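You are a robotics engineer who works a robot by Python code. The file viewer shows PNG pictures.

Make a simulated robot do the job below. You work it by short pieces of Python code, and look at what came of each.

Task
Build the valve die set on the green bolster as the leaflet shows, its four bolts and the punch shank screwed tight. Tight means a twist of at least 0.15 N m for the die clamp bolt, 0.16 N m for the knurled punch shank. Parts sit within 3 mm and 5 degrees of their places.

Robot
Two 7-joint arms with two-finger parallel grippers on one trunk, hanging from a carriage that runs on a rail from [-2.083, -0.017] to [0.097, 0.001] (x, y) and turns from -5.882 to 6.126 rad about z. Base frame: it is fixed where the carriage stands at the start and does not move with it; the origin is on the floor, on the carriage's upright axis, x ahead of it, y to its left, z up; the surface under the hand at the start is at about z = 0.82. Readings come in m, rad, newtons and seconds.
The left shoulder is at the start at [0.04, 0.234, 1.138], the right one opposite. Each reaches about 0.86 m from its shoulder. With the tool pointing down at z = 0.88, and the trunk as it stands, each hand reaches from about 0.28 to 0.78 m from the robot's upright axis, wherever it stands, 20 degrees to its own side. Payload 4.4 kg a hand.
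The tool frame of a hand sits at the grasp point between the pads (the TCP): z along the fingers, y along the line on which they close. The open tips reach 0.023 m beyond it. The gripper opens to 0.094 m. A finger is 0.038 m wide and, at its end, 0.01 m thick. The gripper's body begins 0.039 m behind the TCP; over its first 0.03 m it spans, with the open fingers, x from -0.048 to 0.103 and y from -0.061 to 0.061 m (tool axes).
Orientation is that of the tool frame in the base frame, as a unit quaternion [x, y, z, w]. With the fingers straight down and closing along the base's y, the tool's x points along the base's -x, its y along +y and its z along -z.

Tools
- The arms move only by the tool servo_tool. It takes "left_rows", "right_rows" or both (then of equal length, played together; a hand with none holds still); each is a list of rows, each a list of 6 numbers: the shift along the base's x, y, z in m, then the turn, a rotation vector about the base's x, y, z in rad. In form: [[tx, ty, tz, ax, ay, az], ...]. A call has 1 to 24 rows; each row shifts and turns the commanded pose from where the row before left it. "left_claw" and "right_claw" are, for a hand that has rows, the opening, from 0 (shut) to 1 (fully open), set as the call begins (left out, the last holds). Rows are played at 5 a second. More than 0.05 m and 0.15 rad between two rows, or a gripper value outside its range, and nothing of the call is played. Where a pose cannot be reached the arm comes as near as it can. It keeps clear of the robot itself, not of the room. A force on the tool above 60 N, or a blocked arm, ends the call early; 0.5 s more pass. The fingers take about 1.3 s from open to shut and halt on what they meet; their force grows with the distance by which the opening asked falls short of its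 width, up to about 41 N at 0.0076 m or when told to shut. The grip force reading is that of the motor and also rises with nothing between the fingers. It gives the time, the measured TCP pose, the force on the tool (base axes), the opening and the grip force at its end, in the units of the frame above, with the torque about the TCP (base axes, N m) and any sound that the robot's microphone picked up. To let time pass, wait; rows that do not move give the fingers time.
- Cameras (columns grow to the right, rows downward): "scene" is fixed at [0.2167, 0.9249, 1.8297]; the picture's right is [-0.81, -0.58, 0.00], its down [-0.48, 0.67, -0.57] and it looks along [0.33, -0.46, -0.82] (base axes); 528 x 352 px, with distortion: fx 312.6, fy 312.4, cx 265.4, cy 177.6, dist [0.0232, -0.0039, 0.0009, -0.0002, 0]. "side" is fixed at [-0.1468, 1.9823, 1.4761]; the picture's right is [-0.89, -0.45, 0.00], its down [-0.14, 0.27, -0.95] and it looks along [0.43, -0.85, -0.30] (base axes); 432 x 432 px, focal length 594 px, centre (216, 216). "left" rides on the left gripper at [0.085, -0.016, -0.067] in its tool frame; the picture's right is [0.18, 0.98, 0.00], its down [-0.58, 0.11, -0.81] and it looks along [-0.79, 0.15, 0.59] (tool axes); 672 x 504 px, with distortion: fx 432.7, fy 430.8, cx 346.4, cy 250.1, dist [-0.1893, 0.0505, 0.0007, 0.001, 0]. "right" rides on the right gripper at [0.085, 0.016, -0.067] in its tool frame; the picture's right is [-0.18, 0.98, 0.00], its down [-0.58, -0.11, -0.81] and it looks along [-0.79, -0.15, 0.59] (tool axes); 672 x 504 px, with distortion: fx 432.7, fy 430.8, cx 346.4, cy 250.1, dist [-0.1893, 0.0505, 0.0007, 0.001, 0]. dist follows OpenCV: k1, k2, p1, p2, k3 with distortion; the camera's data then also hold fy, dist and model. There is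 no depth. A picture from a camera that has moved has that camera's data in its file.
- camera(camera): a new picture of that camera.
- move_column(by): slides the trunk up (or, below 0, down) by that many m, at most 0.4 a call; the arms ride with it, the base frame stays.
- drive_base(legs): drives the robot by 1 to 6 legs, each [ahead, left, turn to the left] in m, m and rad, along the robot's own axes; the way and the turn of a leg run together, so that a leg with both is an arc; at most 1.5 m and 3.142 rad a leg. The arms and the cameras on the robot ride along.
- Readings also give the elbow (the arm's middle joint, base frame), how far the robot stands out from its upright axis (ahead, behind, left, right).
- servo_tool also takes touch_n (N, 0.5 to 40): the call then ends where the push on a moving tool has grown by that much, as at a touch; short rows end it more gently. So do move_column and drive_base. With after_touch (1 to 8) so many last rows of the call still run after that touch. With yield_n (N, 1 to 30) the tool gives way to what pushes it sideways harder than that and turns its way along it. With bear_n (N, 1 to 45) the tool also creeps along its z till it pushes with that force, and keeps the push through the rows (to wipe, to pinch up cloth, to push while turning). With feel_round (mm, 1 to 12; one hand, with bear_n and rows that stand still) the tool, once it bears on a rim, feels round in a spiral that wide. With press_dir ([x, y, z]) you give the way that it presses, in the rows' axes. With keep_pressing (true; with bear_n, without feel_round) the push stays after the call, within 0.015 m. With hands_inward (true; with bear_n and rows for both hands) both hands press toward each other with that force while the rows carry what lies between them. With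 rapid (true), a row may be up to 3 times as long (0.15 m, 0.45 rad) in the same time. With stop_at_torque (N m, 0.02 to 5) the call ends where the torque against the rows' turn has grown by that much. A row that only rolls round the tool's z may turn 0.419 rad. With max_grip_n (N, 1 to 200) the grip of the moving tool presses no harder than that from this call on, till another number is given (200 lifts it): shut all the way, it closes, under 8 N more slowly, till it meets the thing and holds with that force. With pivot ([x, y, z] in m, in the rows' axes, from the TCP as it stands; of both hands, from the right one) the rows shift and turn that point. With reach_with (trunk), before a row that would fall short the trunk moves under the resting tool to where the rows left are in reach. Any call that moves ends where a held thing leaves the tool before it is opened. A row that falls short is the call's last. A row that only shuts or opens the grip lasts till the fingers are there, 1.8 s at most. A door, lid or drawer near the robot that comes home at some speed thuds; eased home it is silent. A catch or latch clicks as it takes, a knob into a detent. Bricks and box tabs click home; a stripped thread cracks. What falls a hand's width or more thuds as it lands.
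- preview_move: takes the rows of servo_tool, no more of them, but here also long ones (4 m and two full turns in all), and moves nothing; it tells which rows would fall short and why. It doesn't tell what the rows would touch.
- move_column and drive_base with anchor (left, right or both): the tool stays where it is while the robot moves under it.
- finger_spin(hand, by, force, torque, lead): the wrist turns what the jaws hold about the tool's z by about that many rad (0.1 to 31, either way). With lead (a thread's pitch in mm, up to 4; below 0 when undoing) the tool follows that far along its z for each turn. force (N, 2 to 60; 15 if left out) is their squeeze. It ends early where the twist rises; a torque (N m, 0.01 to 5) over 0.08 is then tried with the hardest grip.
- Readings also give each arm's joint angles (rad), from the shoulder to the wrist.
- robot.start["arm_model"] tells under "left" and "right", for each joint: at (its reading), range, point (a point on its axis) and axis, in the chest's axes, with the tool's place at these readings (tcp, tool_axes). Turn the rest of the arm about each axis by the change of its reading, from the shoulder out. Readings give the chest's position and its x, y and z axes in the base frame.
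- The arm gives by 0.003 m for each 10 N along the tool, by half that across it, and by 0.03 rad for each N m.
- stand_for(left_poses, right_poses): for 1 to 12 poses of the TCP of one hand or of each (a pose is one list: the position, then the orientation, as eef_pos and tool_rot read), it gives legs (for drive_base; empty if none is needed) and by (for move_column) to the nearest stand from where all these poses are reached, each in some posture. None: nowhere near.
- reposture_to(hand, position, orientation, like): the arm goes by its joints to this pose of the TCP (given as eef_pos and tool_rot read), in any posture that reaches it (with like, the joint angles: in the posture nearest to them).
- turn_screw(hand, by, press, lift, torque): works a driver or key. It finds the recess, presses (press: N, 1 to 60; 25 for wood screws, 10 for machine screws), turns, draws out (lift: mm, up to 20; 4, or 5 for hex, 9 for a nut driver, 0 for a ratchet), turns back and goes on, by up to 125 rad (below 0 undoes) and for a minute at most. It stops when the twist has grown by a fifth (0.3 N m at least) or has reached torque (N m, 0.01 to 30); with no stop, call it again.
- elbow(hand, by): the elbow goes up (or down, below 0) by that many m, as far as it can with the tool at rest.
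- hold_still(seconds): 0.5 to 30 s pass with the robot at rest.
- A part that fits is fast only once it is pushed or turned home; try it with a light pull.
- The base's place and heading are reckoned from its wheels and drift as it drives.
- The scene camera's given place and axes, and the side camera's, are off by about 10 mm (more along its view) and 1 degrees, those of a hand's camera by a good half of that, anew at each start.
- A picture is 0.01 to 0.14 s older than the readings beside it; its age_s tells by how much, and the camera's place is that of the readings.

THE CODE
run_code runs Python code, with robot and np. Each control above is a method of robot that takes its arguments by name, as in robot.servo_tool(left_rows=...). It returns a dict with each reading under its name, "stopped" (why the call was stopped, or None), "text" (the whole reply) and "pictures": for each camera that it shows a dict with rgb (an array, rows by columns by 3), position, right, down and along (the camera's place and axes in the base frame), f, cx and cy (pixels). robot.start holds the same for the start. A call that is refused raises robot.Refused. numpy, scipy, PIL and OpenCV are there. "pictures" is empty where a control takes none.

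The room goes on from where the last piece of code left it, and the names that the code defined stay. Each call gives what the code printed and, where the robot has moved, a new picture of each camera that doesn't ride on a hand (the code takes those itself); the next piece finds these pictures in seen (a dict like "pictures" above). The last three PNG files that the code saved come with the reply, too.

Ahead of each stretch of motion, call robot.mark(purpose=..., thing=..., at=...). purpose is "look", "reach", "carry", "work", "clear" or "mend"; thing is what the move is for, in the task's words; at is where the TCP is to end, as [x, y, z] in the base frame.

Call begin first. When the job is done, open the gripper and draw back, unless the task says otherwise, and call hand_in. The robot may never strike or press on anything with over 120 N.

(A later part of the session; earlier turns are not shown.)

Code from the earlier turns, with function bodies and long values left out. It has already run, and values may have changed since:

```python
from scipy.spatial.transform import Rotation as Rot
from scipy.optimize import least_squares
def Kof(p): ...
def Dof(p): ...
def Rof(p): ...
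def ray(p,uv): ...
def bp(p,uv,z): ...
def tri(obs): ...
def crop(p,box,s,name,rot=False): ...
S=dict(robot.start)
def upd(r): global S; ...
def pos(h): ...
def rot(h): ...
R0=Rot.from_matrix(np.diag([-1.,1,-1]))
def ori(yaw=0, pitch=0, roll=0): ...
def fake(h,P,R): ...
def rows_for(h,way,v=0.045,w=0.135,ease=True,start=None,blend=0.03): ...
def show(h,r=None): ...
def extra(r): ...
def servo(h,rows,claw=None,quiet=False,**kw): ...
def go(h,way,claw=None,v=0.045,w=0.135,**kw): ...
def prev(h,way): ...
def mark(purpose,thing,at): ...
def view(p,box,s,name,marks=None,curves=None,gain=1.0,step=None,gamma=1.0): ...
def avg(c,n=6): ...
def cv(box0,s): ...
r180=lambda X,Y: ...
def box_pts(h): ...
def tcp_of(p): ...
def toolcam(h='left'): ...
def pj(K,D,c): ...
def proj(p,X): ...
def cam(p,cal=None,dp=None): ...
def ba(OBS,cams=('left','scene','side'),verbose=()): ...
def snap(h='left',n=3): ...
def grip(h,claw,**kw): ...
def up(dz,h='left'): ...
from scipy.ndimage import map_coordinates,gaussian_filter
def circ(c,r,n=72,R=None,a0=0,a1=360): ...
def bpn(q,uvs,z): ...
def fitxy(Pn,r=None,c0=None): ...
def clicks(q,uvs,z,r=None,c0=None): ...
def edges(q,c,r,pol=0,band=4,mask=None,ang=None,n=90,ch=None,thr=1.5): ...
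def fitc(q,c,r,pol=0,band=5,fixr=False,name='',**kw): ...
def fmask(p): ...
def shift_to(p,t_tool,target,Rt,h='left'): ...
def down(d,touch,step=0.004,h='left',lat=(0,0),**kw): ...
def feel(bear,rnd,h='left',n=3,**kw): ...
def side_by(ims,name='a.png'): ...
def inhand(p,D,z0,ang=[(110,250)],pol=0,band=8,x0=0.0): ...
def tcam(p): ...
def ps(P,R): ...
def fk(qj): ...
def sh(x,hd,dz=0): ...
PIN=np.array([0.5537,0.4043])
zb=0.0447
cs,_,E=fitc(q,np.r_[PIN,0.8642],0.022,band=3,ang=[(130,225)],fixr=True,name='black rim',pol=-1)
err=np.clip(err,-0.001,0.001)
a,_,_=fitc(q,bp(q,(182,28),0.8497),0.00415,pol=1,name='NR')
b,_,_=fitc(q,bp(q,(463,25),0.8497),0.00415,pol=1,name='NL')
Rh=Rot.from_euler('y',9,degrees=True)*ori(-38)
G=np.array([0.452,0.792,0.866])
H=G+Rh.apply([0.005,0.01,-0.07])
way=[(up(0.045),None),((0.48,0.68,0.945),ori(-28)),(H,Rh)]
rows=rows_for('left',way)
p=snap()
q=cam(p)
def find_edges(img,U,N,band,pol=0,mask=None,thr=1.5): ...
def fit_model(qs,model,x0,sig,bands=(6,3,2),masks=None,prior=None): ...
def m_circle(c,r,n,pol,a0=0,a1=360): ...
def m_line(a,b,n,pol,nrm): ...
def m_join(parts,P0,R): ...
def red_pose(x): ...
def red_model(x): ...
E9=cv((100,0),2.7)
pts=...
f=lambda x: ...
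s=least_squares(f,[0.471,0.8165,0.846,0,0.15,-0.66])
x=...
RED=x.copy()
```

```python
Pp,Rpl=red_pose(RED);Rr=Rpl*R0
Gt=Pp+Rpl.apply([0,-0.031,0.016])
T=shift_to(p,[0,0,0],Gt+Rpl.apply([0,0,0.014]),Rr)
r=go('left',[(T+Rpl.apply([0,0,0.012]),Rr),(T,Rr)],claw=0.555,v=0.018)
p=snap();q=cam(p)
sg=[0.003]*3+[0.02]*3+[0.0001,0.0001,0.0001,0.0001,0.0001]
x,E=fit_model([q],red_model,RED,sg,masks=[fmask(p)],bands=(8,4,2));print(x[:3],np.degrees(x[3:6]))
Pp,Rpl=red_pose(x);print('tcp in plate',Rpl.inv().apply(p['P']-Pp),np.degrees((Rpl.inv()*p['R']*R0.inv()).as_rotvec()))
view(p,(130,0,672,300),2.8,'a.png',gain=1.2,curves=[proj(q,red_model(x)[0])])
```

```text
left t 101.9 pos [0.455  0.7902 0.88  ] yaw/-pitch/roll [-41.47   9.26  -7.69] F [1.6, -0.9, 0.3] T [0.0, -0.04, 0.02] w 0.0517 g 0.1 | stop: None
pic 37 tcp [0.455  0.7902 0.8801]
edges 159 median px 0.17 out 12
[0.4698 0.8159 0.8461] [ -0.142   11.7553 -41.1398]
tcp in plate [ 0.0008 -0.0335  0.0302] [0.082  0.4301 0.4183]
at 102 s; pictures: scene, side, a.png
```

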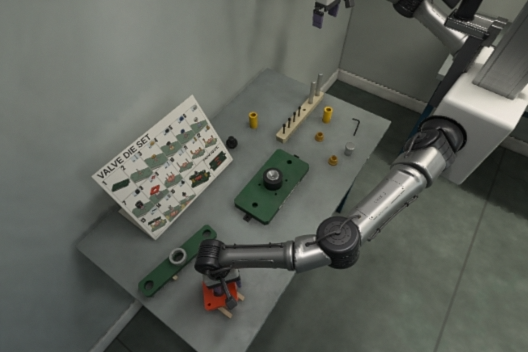

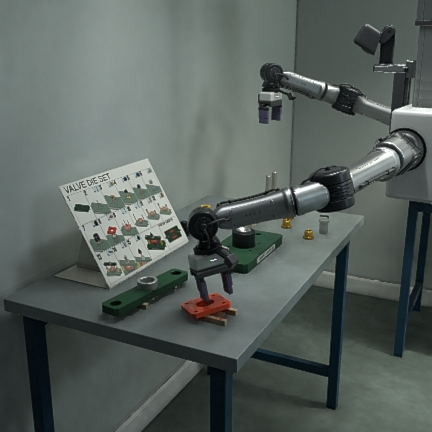

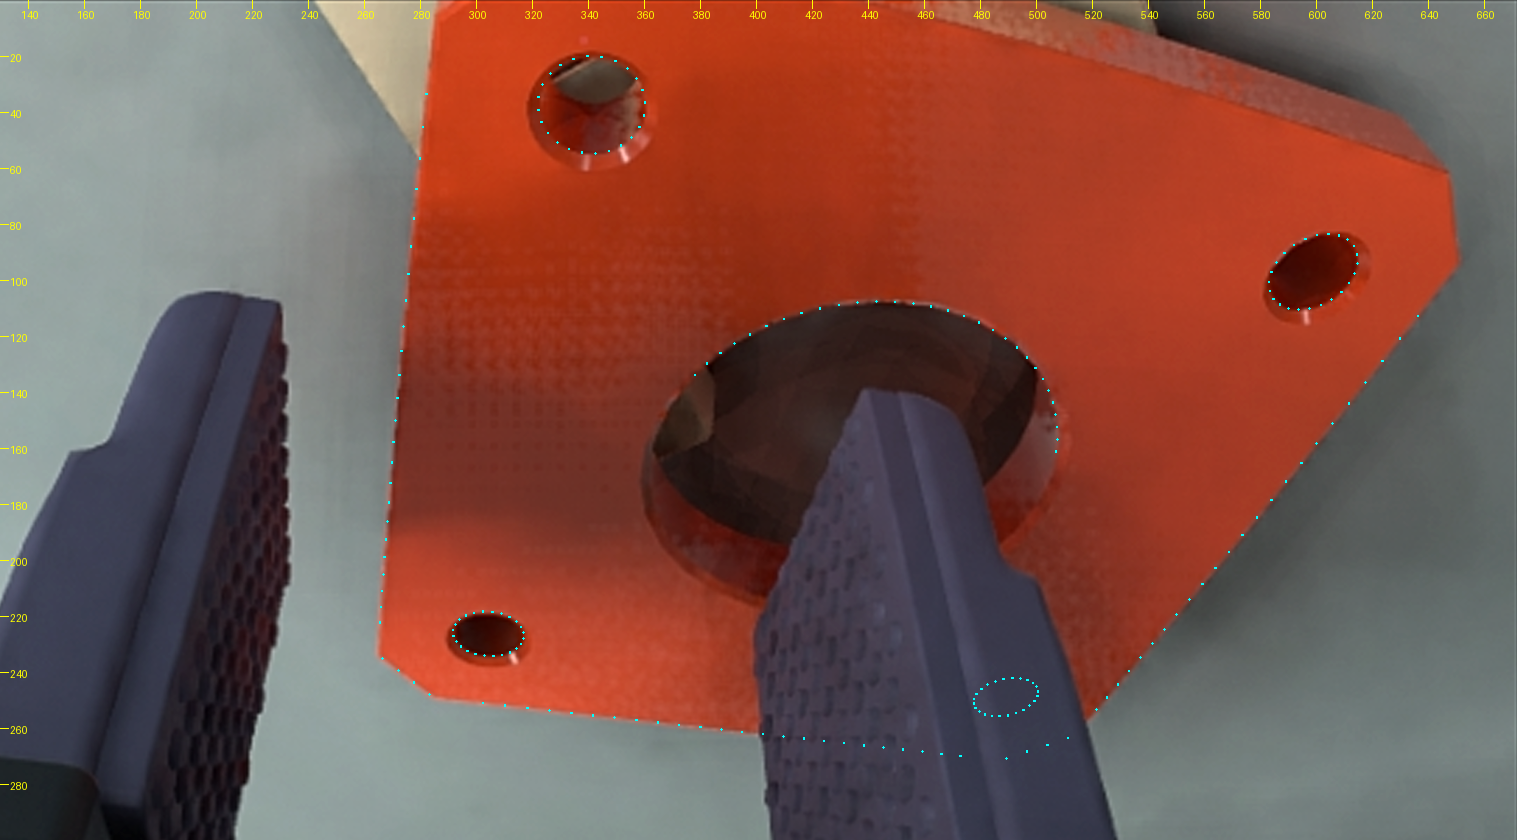

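```python
RED2=x.copy()
d1=Rpl.apply([-0.0008,0.0025,-0.003]);d2=Rpl.apply([0,0,-0.0112/3]);dr=(Rpl*R0*p['R'].inv()).as_rotvec()
r=servo('left',[[*d1,*dr]]+[[*d2,0,0,0]]*3,touch_n=4)
p=snap();q=cam(p)
x,E=fit_model([q],red_model,RED2,sg,masks=[fmask(p)],bands=(8,4,2));print(x[:3],np.degrees(x[3:6]))
Pp,Rpl=red_pose(x);tp=Rpl.inv().apply(p['P']-Pp);print('tcp in plate',tp,np.degrees((Rpl.inv()*p['R']*R0.inv()).as_rotvec()))
view(p,(130,0,672,300),2.8,'a.png',gain=1.2,curves=[proj(q,red_model(x)[0])])
```

```text
left t 103.2 pos [0.454  0.7915 0.8649] yaw/-pitch/roll [-42.06   8.67  -7.9 ] F [-1.1, -0.1, 0.0] T [-0.03, 0.02, 0.0] w 0.0517 g 0.0 | stop: None
pic 38 tcp [0.4539 0.7913 0.8654]
edges 158 median px 0.12 out 4
[0.4709 0.8148 0.8453] [ -0.225  11.788 -41.209]
tcp in plate [-0.0001 -0.0314  0.0161] [ 0.1139 -0.01   -0.1606]
at 103 s; pictures: scene, side, a.png
```

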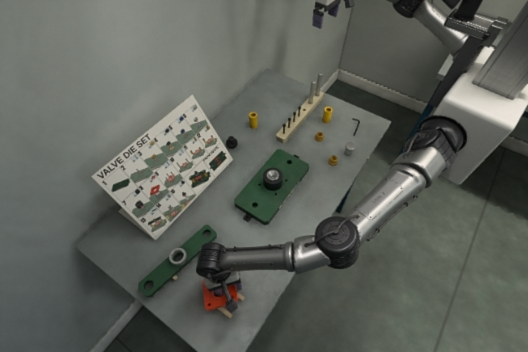

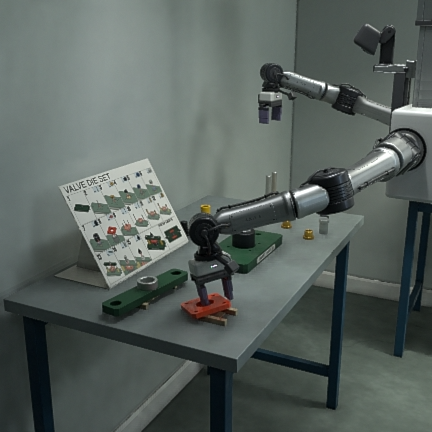

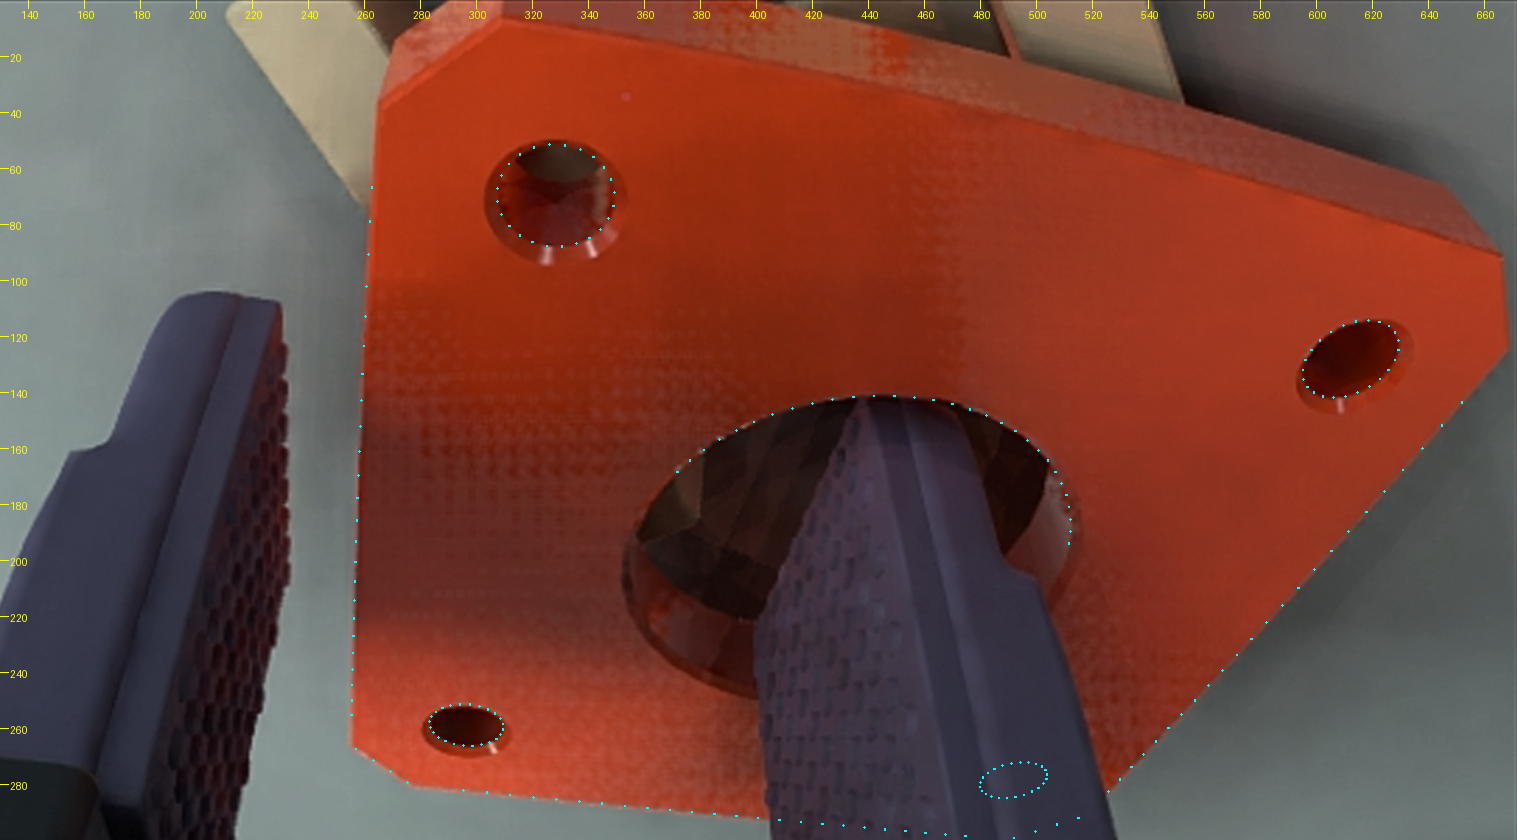

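```python
def red_in_hand(p,x0,sg=sg):
    tc=tcam(p)
    # plate frame given in a tool-fixed frame turned like the upright hand
    q0=dict(tc);W=R0.as_matrix()@Rof(tc);q0.update(position=R0.apply(tc['position']),right=W[:,0],down=W[:,1],along=W[:,2])
    x,E=fit_model([q0],red_model,x0,sg,masks=[fmask(p)],bands=(8,4,2));print('plate in hand',x[:3],np.degrees(x[3:6]))
    return x,proj(q0,red_model(x)[0])
r=grip('left',0)
p=snap();xh,cu=red_in_hand(p,np.r_[0,0.031,-0.016,0,0,0,RED[6:]])
mark('carry','red clamp plate',[0.554,0.374,0.925])
r=servo('left',[[0,0,0.006,0,0,0],[0,0,0.008,0,0,0],[0,0,0.008,0,0,0]])
p=snap();xh,cu=red_in_hand(p,xh)
view(p,(130,0,672,300),2.8,'a.png',gain=1.2,curves=[cu])
```

```text
left t 104.1 pos [0.454  0.7914 0.8647] yaw/-pitch/roll [-41.82   8.79  -7.92] F [-0.2, 0.2, 0.3] T [-0.05, 0.02, 0.02] w 0.0368 g 40.7 | stop: None
pic 39 tcp [0.4539 0.7913 0.8652]
edges 169 median px 0.15 out 9
plate in hand [ 0.      0.0315 -0.0159] [-0.0312 -0.0973  0.1189]
left t 105.8 pos [0.4543 0.7907 0.8868] yaw/-pitch/roll [-41.99   8.62  -8.36] F [0.2, -0.2, -7.2] T [-0.21, 0.08, -0.04] w 0.0368 g 40.7 | stop: None
pic 40 tcp [0.4546 0.7914 0.8867]
edges 171 median px 0.17 out 9
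plate in hand [ 0.      0.0315 -0.0159] [-0.0166 -0.1294  0.1071]
at 106 s; pictures: scene, side, a.png
```

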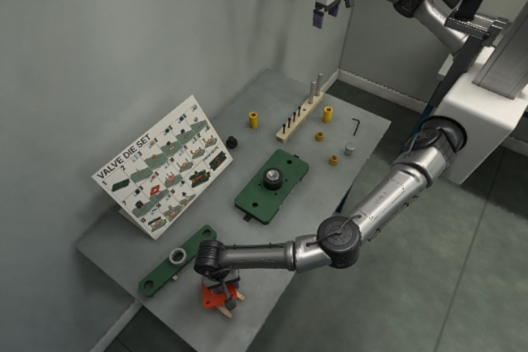

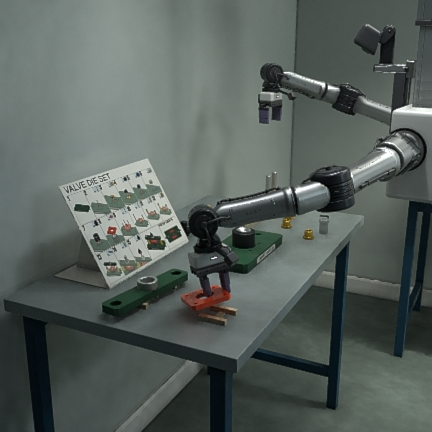

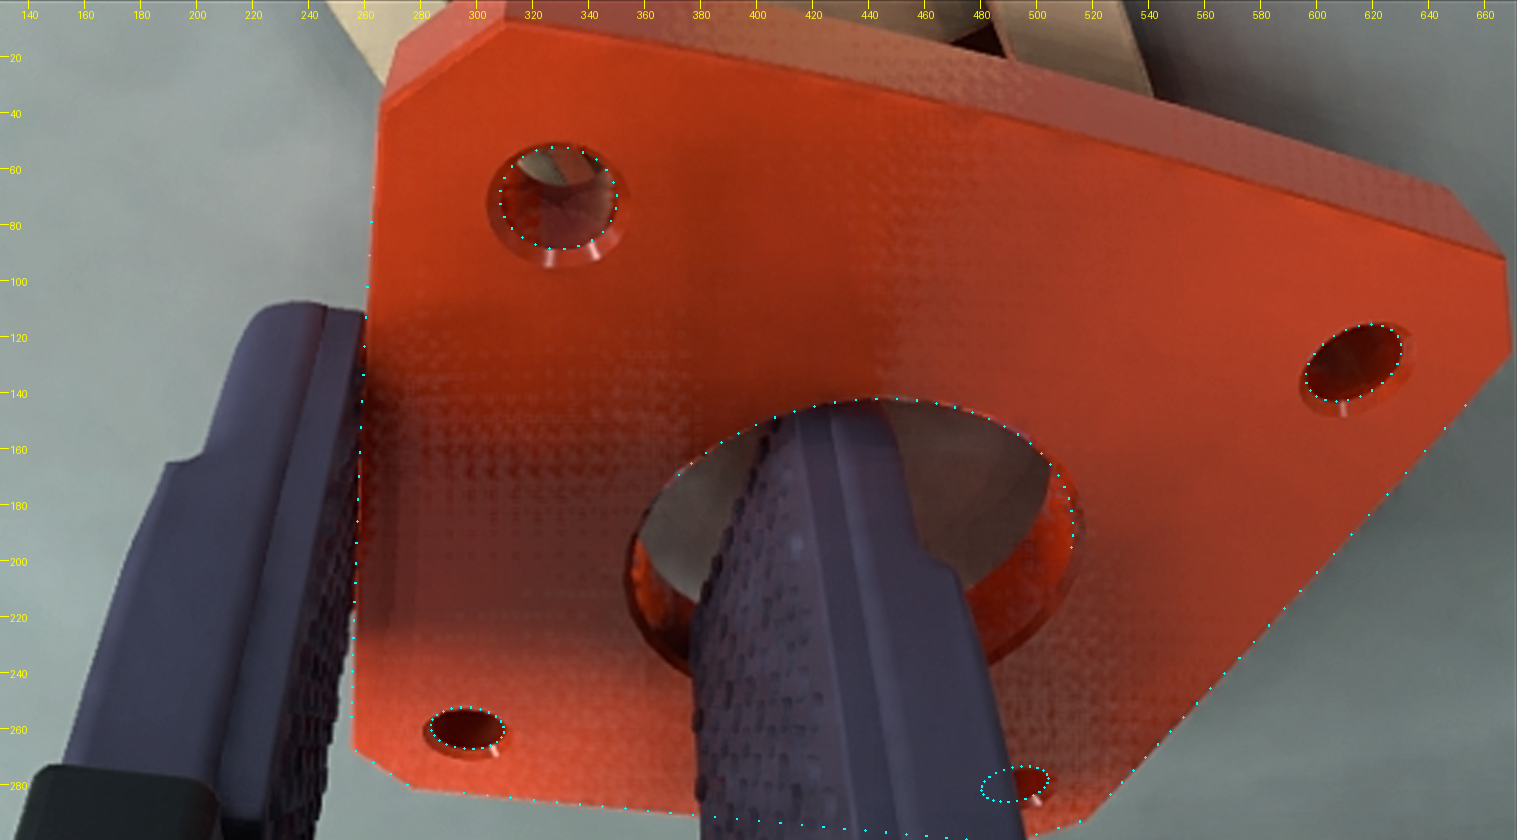

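```python
BC=np.array([0.5535,0.4049]);BY=0.5
def Bp(x,y,z): return np.r_[BC+Rot.from_euler('z',BY,degrees=True).apply([x,y,0])[:2],z]
Rt=ori(BY-0.11);rt=np.array([0,0.0315,0.028])
T=np.r_[BC,0.9006+0.008]-Rt.apply(rt)
r=go('left',[((0.462,0.76,0.925),Rot.from_euler('y',7,degrees=True)*ori(-37)),((0.535,0.48,0.955),ori(-5)),(T+[0,0.01,0.012],Rt),(T,Rt)],v=0.035,w=0.1)
p=snap();q=cam(p);xh,cu=red_in_hand(p,xh)
c,_,E=fitc(q,Bp(0,-0.115,0.8497),0.0081,pol=1,band=6,name='hR',mask=fmask(p));print(c-Bp(0,-0.115,0.8497))
view(p,(0,0,672,300),2.3,'a.png',gain=1.2,curves=[cu,E,proj(q,circ(np.r_[BC,0.8998],0.022))])
```

```text
left t 109.0 pos [0.5525 0.3747 0.9372] yaw/-pitch/roll [ 0.34 -0.12  0.46] F [0.1, 0.0, -8.0] T [-0.22, -0.01, -0.01] w 0.0367 g 40.8 | stop: None
pic 41 tcp [0.5523 0.3744 0.9374]
edges 165 median px 0.19 out 4
plate in hand [ 0.0001  0.0316 -0.0159] [-0.0163 -0.0792  0.1576]
hR [0.5551 0.2901 0.8497] D 20.37 mm err 0.08 n 90
[0.0006 0.0002 0.    ]
at 109 s; pictures: scene, side, a.png
```

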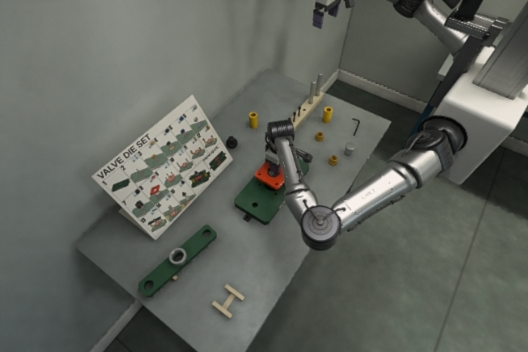

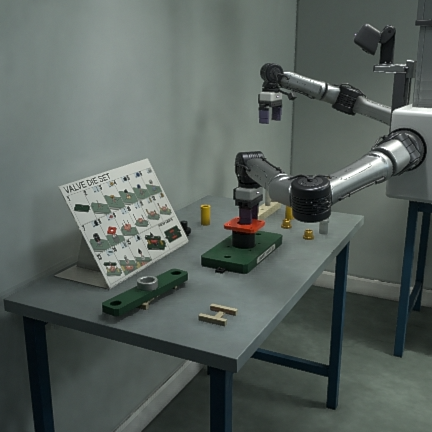

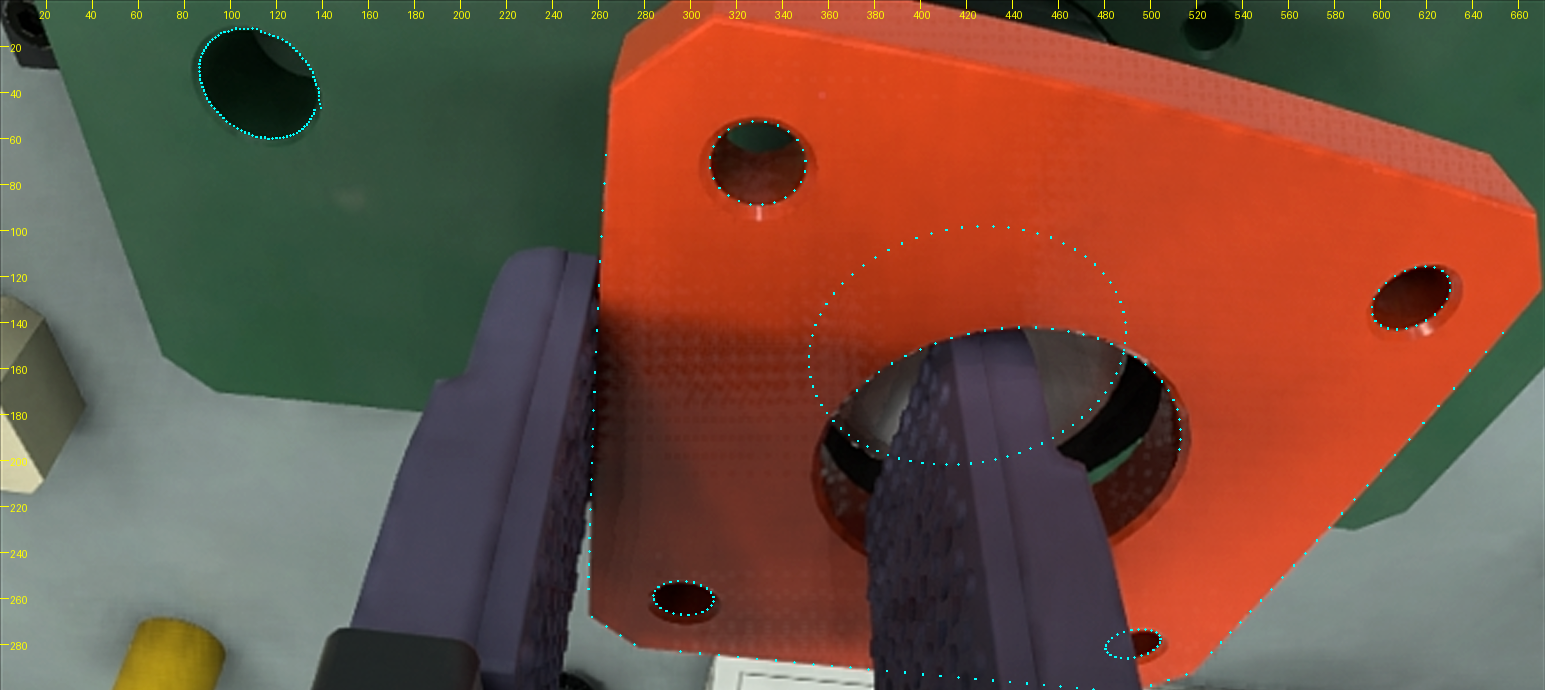

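```python
def bol_model_f(items):
    def model(x):
        parts=[]
        for it in items:
            if it=='hR': parts.append(m_circle([0,-0.115,-0.0011],0.0102,40,1))
            elif it=='hL': parts.append(m_circle([0,0.115,-0.0011],0.0102,40,1))
            elif it in('NR','NL','FR','FL'): parts.append(m_circle([0.036*(1 if it[0]=='F' else -1),0.036*(1 if it[1]=='L' else -1),-0.0011],0.00415,24,1))
            elif it[0]=='far': parts.append(m_line([x[4],it[1],0],[x[4],it[2],0],20,0,[1,0,0]))
            elif it[0]=='right': parts.append(m_line([it[1],-x[5],0],[it[2],-x[5],0],20,0,[0,-1,0]))
            elif it[0]=='left': parts.append(m_line([it[1],x[5],0],[it[2],x[5],0],20,0,[0,1,0]))
        return m_join(parts,x[:3],Rot.from_euler('z',x[3]))
    return model
mod=bol_model_f(['hR','NL',('far',-0.14,-0.07),('right',-0.02,0.06),('left',0.02,0.06)])
xb,E=fit_model([q],mod,[*BC,0.8508,np.radians(BY),0.075,0.15],[0.002,0.002,0.0007,0.01,0.002,0.002],masks=[fmask(p)]);print(xb,np.degrees(xb[3]))
pc=p['P']+p['R'].apply(R0.inv().apply(xh[:3])+[0,0,0.012]);print(pc)
pyaw=(p['R']*R0.inv()).as_euler('ZYX')[0]+xh[5];print(np.degrees(pyaw))
```

```text
edges 110 median px 0.14 out 2
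[0.5544 0.405  0.8507 0.0064 0.0749 0.1498] 0.36805560684501176
[0.5521 0.4062 0.9098]
0.5812060987144172
at 109 s; pictures: none, as the robot has not moved
```

```python
BY=0.42
Rt=ori(BY-0.15);rt=R0.inv().apply(xh[:3])+[0,0,0.012]
T=shift_to(p,rt,[0.5541,0.4050,0.905],Rt)
mark('work','red clamp plate',T-[0,0,0.008])
d=T-pos('left');dr=(Rt*p['R'].inv()).as_rotvec()
rows=[[*d,*dr]]+[[0,0,-0.0017,0,0,0]]*8
r=servo('left',rows,touch_n=12)
p=snap();q=cam(p);xh,cu=red_in_hand(p,xh)
xb,E=fit_model([q],mod,xb,[0.002,0.002,0.0007,0.01,0.0002,0.0002],masks=[fmask(p)]);print(xb,np.degrees(xb[3]))
pc=p['P']+p['R'].apply(R0.inv().apply(xh[:3])+[0,0,0.012]);print(pc)
pyaw=(p['R']*R0.inv()).as_euler('ZYX')[0]+xh[5];print(np.degrees(pyaw))
view(p,(0,0,672,300),2.3,'a.png',gain=1.2,curves=[cu,E[0]])
```

```text
> stopped in row 9 (left hand): the force on the tool changed by as much as was asked; the commanded pose now lies on the row's line, as far along as the tool got
left t 111.5 pos [0.5543 0.3739 0.9243] yaw/-pitch/roll [ 0.34 -0.11  0.11] F [-0.2, 0.5, -5.5] T [-0.24, 0.01, 0.0] w 0.0367 g 41.0 | stop: stopped in row 9 (left hand): the force on the tool changed by as much as was asked; the commanded pose now lies on the row's line, as far along as the tool got
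pic 42 tcp [0.5547 0.3738 0.9242]
edges 170 median px 0.17 out 5
plate in hand [ 0.      0.0316 -0.0159] [-0.0486 -0.0727  0.1729]
edges 107 median px 0.16 out 2
[0.5537 0.4047 0.8505 0.0081 0.0749 0.1498] 0.46621403642259335
[0.5546 0.4054 0.8964]
0.61235665954701
at 112 s; pictures: scene, side, a.png
```

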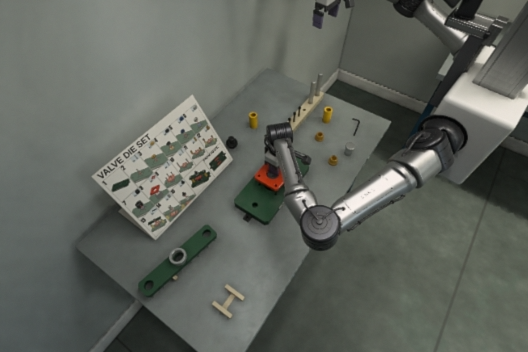

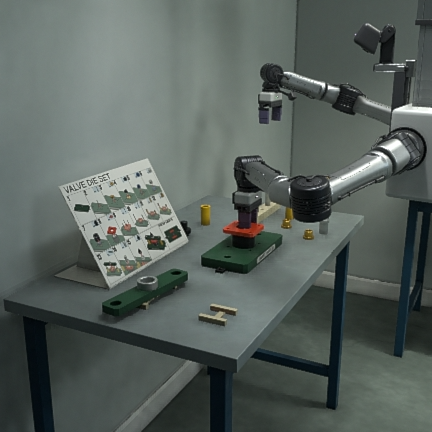

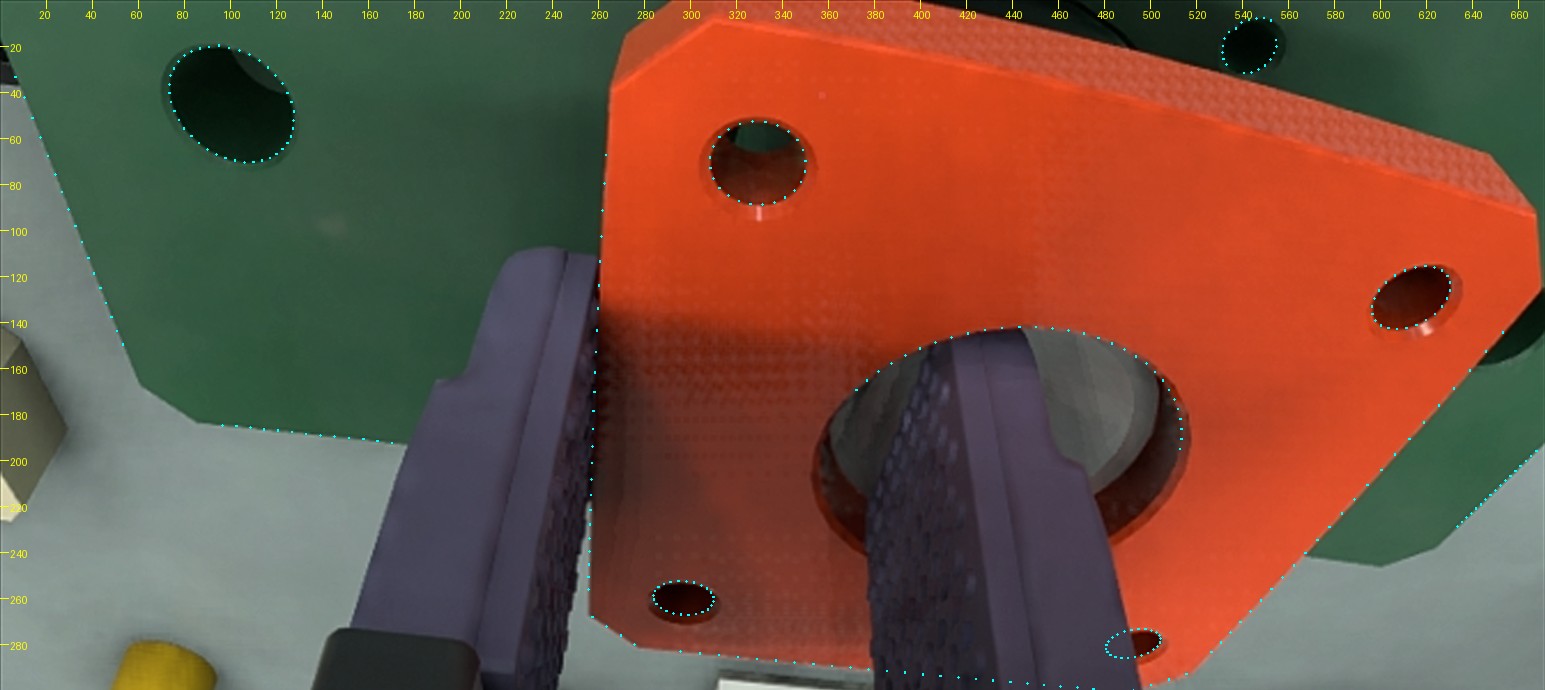

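```python
r=servo('left',[[-0.0009,-0.0007,0,0,0,np.radians(-0.15)]])
p=snap();q=cam(p)
xb,E=fit_model([q],mod,xb,[0.002,0.002,0.0007,0.01,0.0002,0.0002],masks=[fmask(p)]);print(xb,np.degrees(xb[3]))
pc=p['P']+p['R'].apply(R0.inv().apply(xh[:3])+[0,0,0.012]);print(pc,np.degrees((p['R']*R0.inv()).as_euler('ZYX')[0]+xh[5]))
mark('clear','red clamp plate',up(0.03))
r=servo('left',[[0]*6],claw=0.5)
p=snap();q=cam(p)
xb,E=fit_model([q],mod,xb,[0.002,0.002,0.0007,0.01,0.0002,0.0002],masks=[fmask(p)]);print(xb,np.degrees(xb[3]))
xr,E2=fit_model([q],red_model,np.r_[BC,0.9085,0,0,np.radians(0.5),RED[6:]],sg,masks=[fmask(p)]);print(xr[:3],np.degrees(xr[3:6]))
view(p,(0,0,672,300),2.3,'a.png',gain=1.2,curves=[E2[0],E[0]])
```

```text
left t 111.9 pos [0.5539 0.3738 0.9245] yaw/-pitch/roll [ 0.   -0.11  0.  ] F [0.1, -0.2, -5.5] T [-0.1, 0.0, -0.02] w 0.0367 g 41.5 | stop: None
pic 43 tcp [0.5547 0.3743 0.9242]
edges 107 median px 0.18 out 2
[0.554  0.4052 0.8503 0.0091 0.0749 0.1498] 0.5226340463805732
[0.5548 0.4058 0.8963] 0.1667586859447733
left t 113.3 pos [0.5539 0.3734 0.9235] yaw/-pitch/roll [ 0.   -0.11  0.  ] F [0.5, -0.1, 0.8] T [0.02, -0.03, -0.01] w 0.0467 g 0.0 | stop: None
pic 44 tcp [0.5535 0.3732 0.9235]
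edges 105 median px 0.11 out 2
[0.5537 0.4047 0.8508 0.0083 0.0748 0.1498] 0.476920212836559
edges 160 median px 0.19 out 4
[0.5542 0.4053 0.9087] [-0.0699 -0.1046  0.0925]
at 113 s; pictures: scene, side, a.png
```

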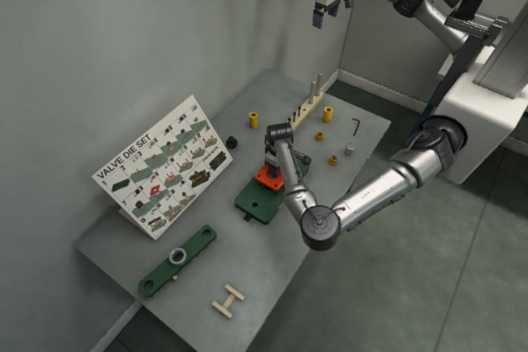

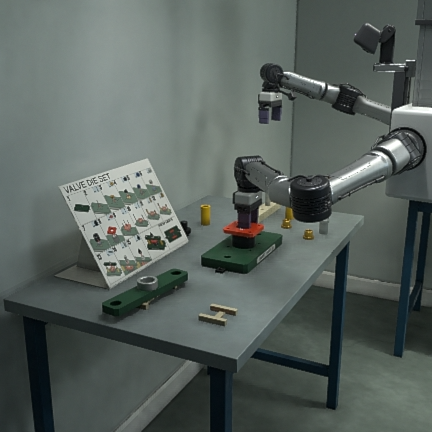

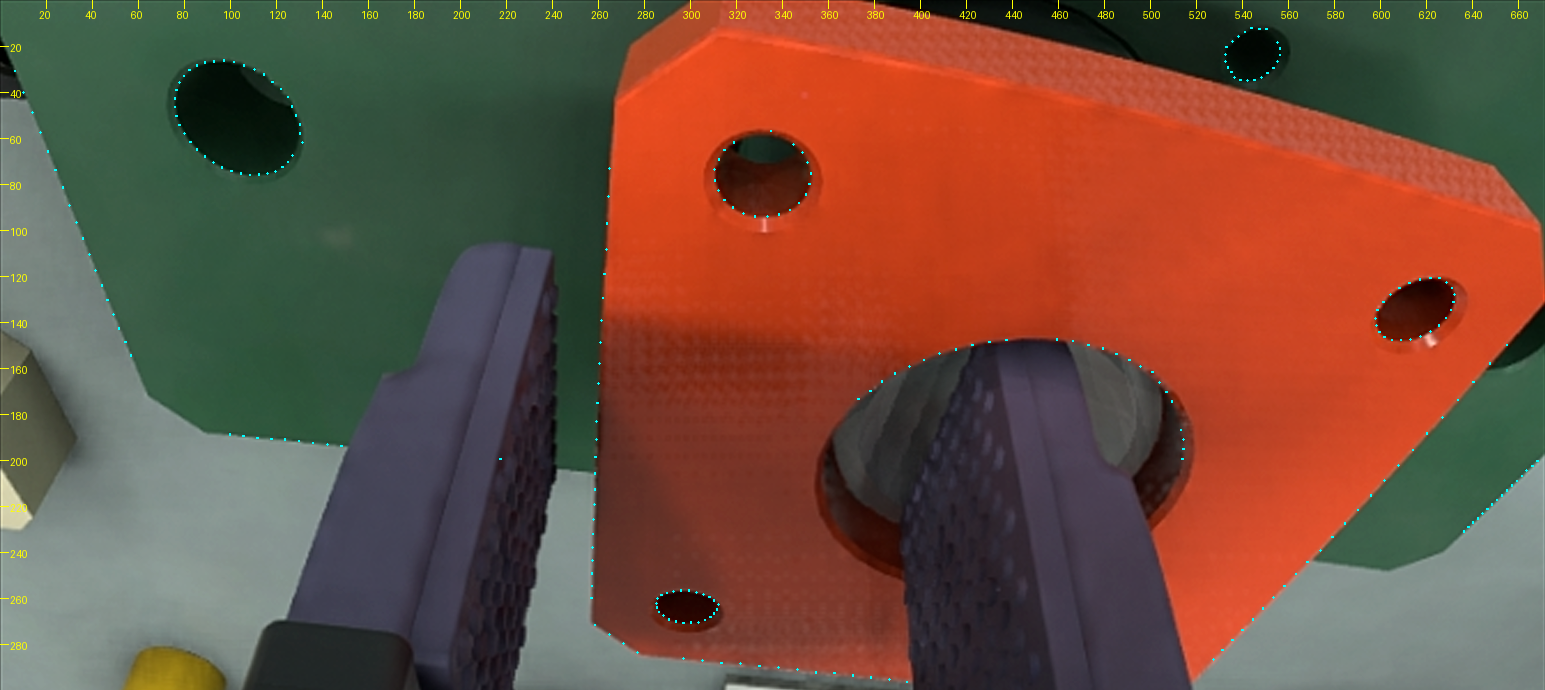

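```python
Rk=ori(-10)
B1=np.array([0.657,0.175])
mark('reach','die clamp bolt',[*B1,0.917])
r=go('left',[(up(0.03),None),((0.64,0.21,0.955),Rk),((*B1,0.937),Rk)],v=0.04)
p=snap();q=cam(p)
view(p,(60,0,560,290),3,'a.png',gain=1.6,marks=proj(q,[[*B1,0.9007],[*B1,0.85]]))
```

```text
left t 115.3 pos [0.6565 0.1736 0.9383] yaw/-pitch/roll [-9.98  0.1  -0.12] F [0.1, 0.1, 0.0] T [0.03, 0.0, -0.01] w 0.0467 g 0.1 | stop: None
pic 45 tcp [0.6567 0.1738 0.9383]
at 115 s; pictures: scene, side, a.png
```

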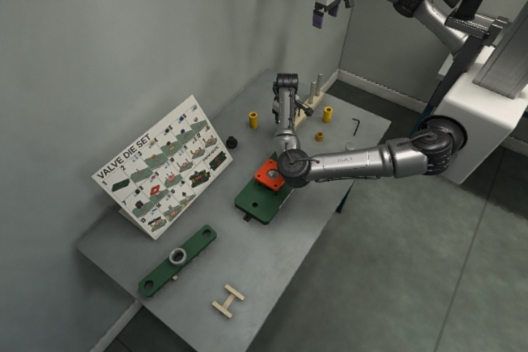

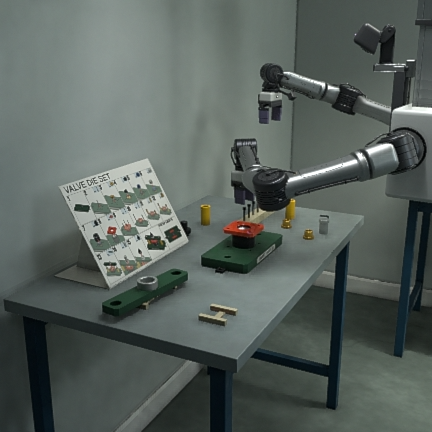

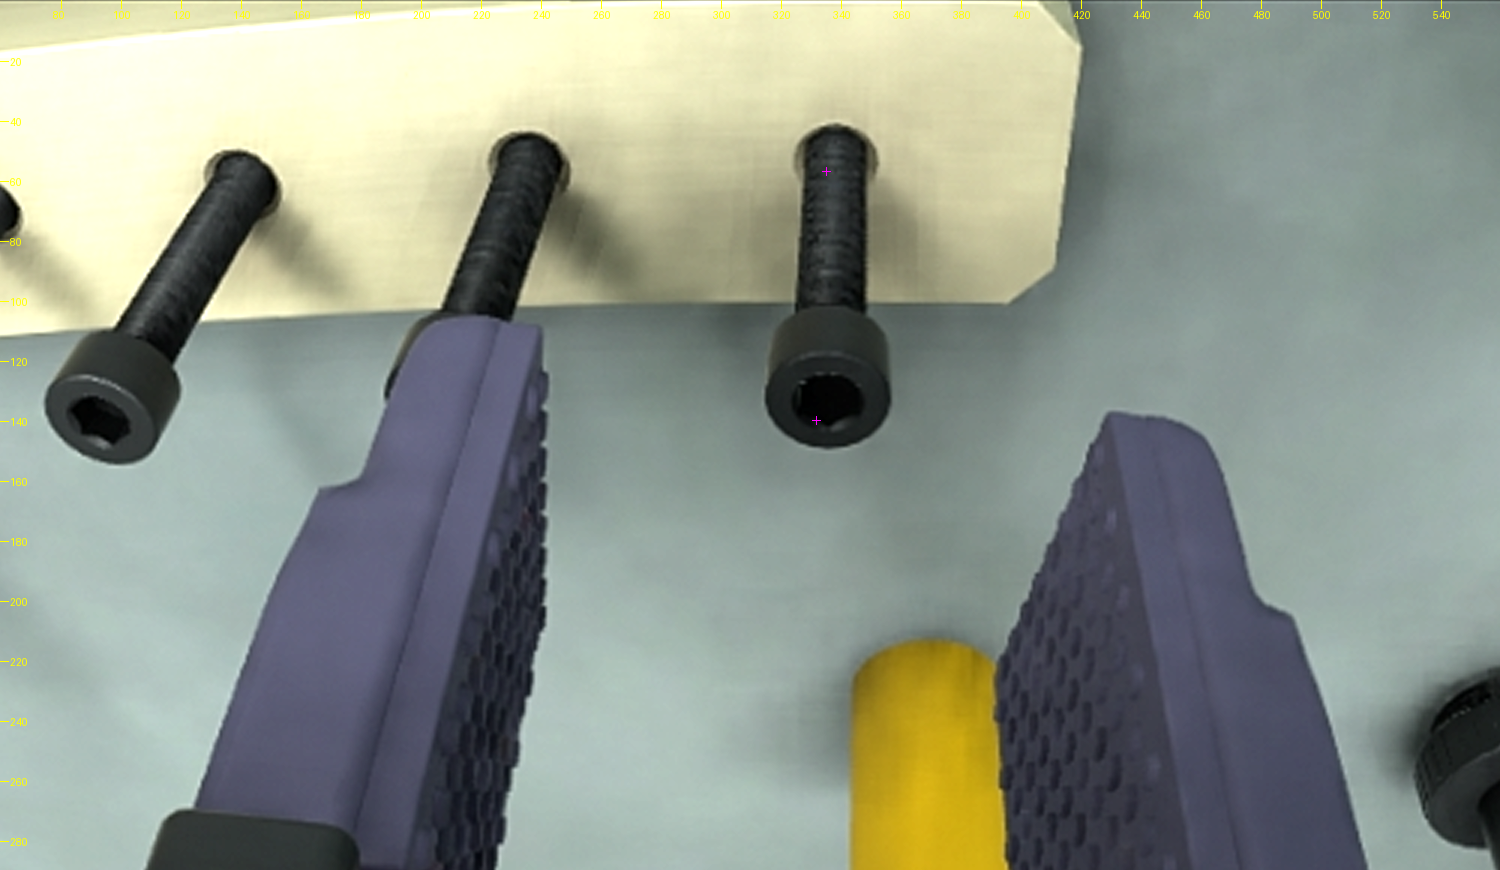

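```python
F3=cv((60,0),3)
for z in(0.8485,0.8505):
    for uv in[(836,161),(529,165),(243,185)]:
        fitc(q,bp(q,F3(*uv),z),0.0053,pol=1,band=3,ang=[(70,290)],name='rack hole')
for z in(0.897,0.899,0.901):
    c,rr,E=fitc(q,bp(q,F3(828,398),z),0.0065,pol=1,band=3,ang=[(-95,75)],name='head')
    c2,rr,E2=fitc(q,bp(q,F3(828,398),z),0.0065,pol=-1,band=2,ang=[(130,210)],name='head near',fixr=True)
    c3,rr,E3=fitc(q,bp(q,F3(828,398),z)-[0,0,0.007],0.0065,pol=1,band=3,ang=[(90,130),(210,250)],name='head low',fixr=True)
view(p,(290,20,380,160),8,'a.png',gain=1.6,curves=[E,E2,E3])
```

```text
rack hole [0.6566 0.1761 0.8485] D 10.90 mm err 0.01 n 54
rack hole [0.6568 0.1359 0.8485] D 10.82 mm err 0.08 n 55
rack hole [0.6569 0.0958 0.8485] D 10.66 mm err 0.03 n 51
rack hole [0.6555 0.1761 0.8505] D 10.76 mm err 0.01 n 54
rack hole [0.6557 0.1365 0.8505] D 10.68 mm err 0.07 n 55
rack hole [0.6558 0.0968 0.8505] D 10.49 mm err 0.06 n 51
head [0.6573 0.1761 0.897 ] D 12.98 mm err 0.01 n 42
head near [0.6573 0.1759 0.897 ] D 13.00 mm err 0.01 n 15
head low [0.6568 0.1761 0.89  ] D 13.00 mm err 0.06 n 20
head [0.6557 0.1761 0.899 ] D 12.73 mm err 0.00 n 42
head near [0.6558 0.176  0.899 ] D 13.00 mm err 0.01 n 15
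head low [0.6555 0.1761 0.892 ] D 13.00 mm err 0.07 n 20
head [0.6541 0.1762 0.901 ] D 12.52 mm err 0.00 n 42
head near [0.6543 0.176  0.901 ] D 13.00 mm err 0.01 n 15
head low [0.6542 0.1761 0.894 ] D 13.00 mm err 0.13 n 20
at 115 s; pictures: a.png
```

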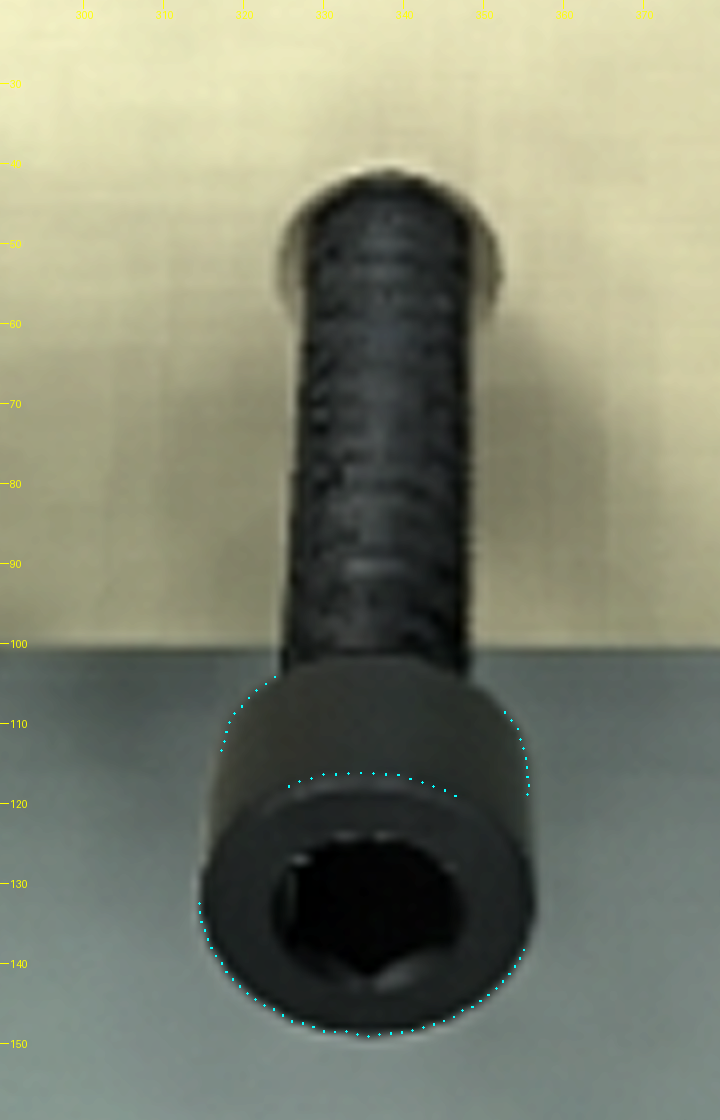

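```python
def head_in_hand(p,z0,x0=0.0,band=8):
    tc=tcam(p);m=fmask(p)
    c,r,E=fitc(tc,[x0,0,z0],0.0065,pol=1,band=band,ang=[(125,235)],fixr=True,name='head far')
    c2,r,E2=fitc(tc,c,0.0065,pol=-1,band=3,ang=[(-45,45)],fixr=True,name='head near')
    return c,c2,[E,E2]
T=shift_to(p,[0,0,0],[0.6566,0.1761,0.915],Rk)
r=go('left',[(T+[0,0,0.008],Rk),(T,Rk)],v=0.012,claw=0.3)
p=snap();zt=p['P'][2]-0.8978
c,c2,cu=head_in_hand(p,zt)
view(p,(260,40,400,240),5,'a.png',gain=1.6,curves=cu)
```

```text
left t 116.3 pos [0.6568 0.1766 0.9141] yaw/-pitch/roll [-10.1    0.1   -0.12] F [0.9, 0.4, -0.8] T [0.03, 0.0, 0.02] w 0.0276 g 0.1 | stop: None
pic 46 tcp [0.6566 0.1766 0.9142]
head far [-0.0002 -0.001   0.0164] D 13.00 mm err 0.01 n 27
head near too few edges
at 116 s; pictures: scene, side, a.png
```

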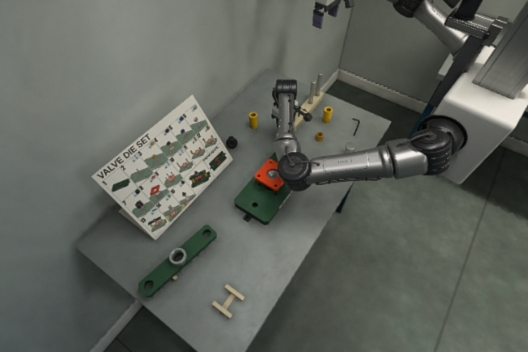

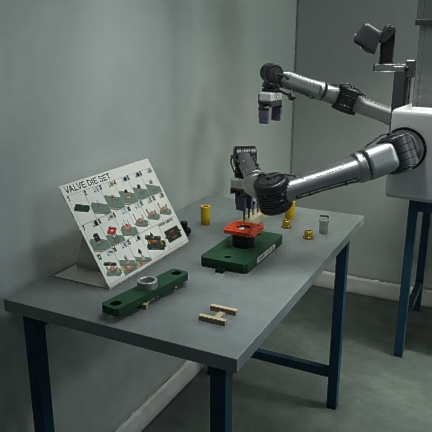

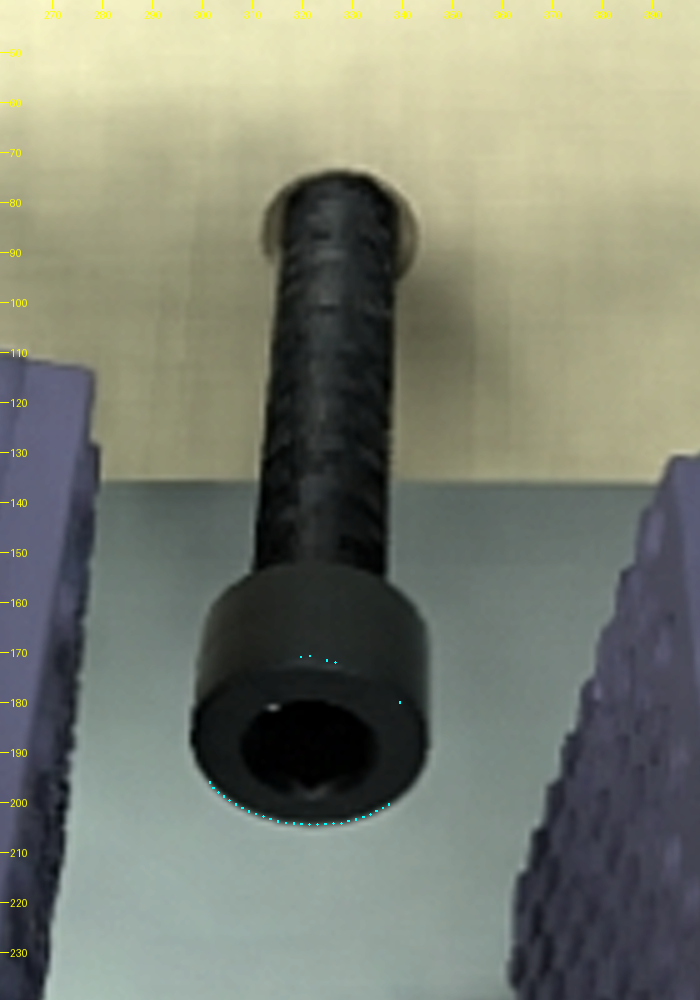

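```python
d=rot('left').apply([0,-0.001,-0.0004])
r=servo('left',[[*d,0,0,0],[0]*6,[0]*6,[0]*6],claw=0)
pg=snap();zt=pg['P'][2]-0.8978
c,c2,cu=head_in_hand(pg,zt)
HOLE={'FR':Bp(0.036,-0.036,0.9087),'FL':Bp(0.036,0.036,0.9087),'NR':Bp(-0.036,-0.036,0.9087),'NL':Bp(-0.036,0.036,0.9087)}
T=HOLE['FR']+[0,0,0.100]
mark('carry','die clamp bolt',HOLE['FR']+[0,0,0.035])
P0=pos('left');assert S['left_grip_width']>0.009
rows=rows_for('left',[(P0+[0,0,0.03],None)],v=0.015,ease=False)
rows+=rows_for('left',[((0.645,0.21,1.005),Rk),(T+[0.005,-0.02,0.008],Rk),(T,Rk)],start=(P0+[0,0,0.03],rot('left')),v=0.04)
r=servo('left',rows)
p=snap();q=cam(p)
side_by([view(pg,(260,0,400,240),4,None,gain=1.6,curves=cu),view(p,(220,0,460,240),4,None,gain=1.4,marks=proj(q,[HOLE['FR']]))])
```

```text
left t 117.2 pos [0.6559 0.175  0.9136] yaw/-pitch/roll [-10.1    0.1   -0.12] F [0.6, -0.2, 0.4] T [-0.01, 0.03, 0.01] w 0.0117 g 41.1 | stop: None
pic 47 tcp [0.6565 0.1748 0.9134]
head far [ 0.0007 -0.      0.0156] D 13.00 mm err 0.03 n 27
head near too few edges
left t 119.6 pos [0.591  0.3706 1.0094] yaw/-pitch/roll [-10.1   -0.02  -0.23] F [-0.1, -0.8, -0.6] T [0.02, 0.03, 0.01] w 0.0116 g 41.2 | stop: None
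pic 48 tcp [0.5915 0.3712 1.0098]
at 120 s; pictures: scene, side, a.png
```

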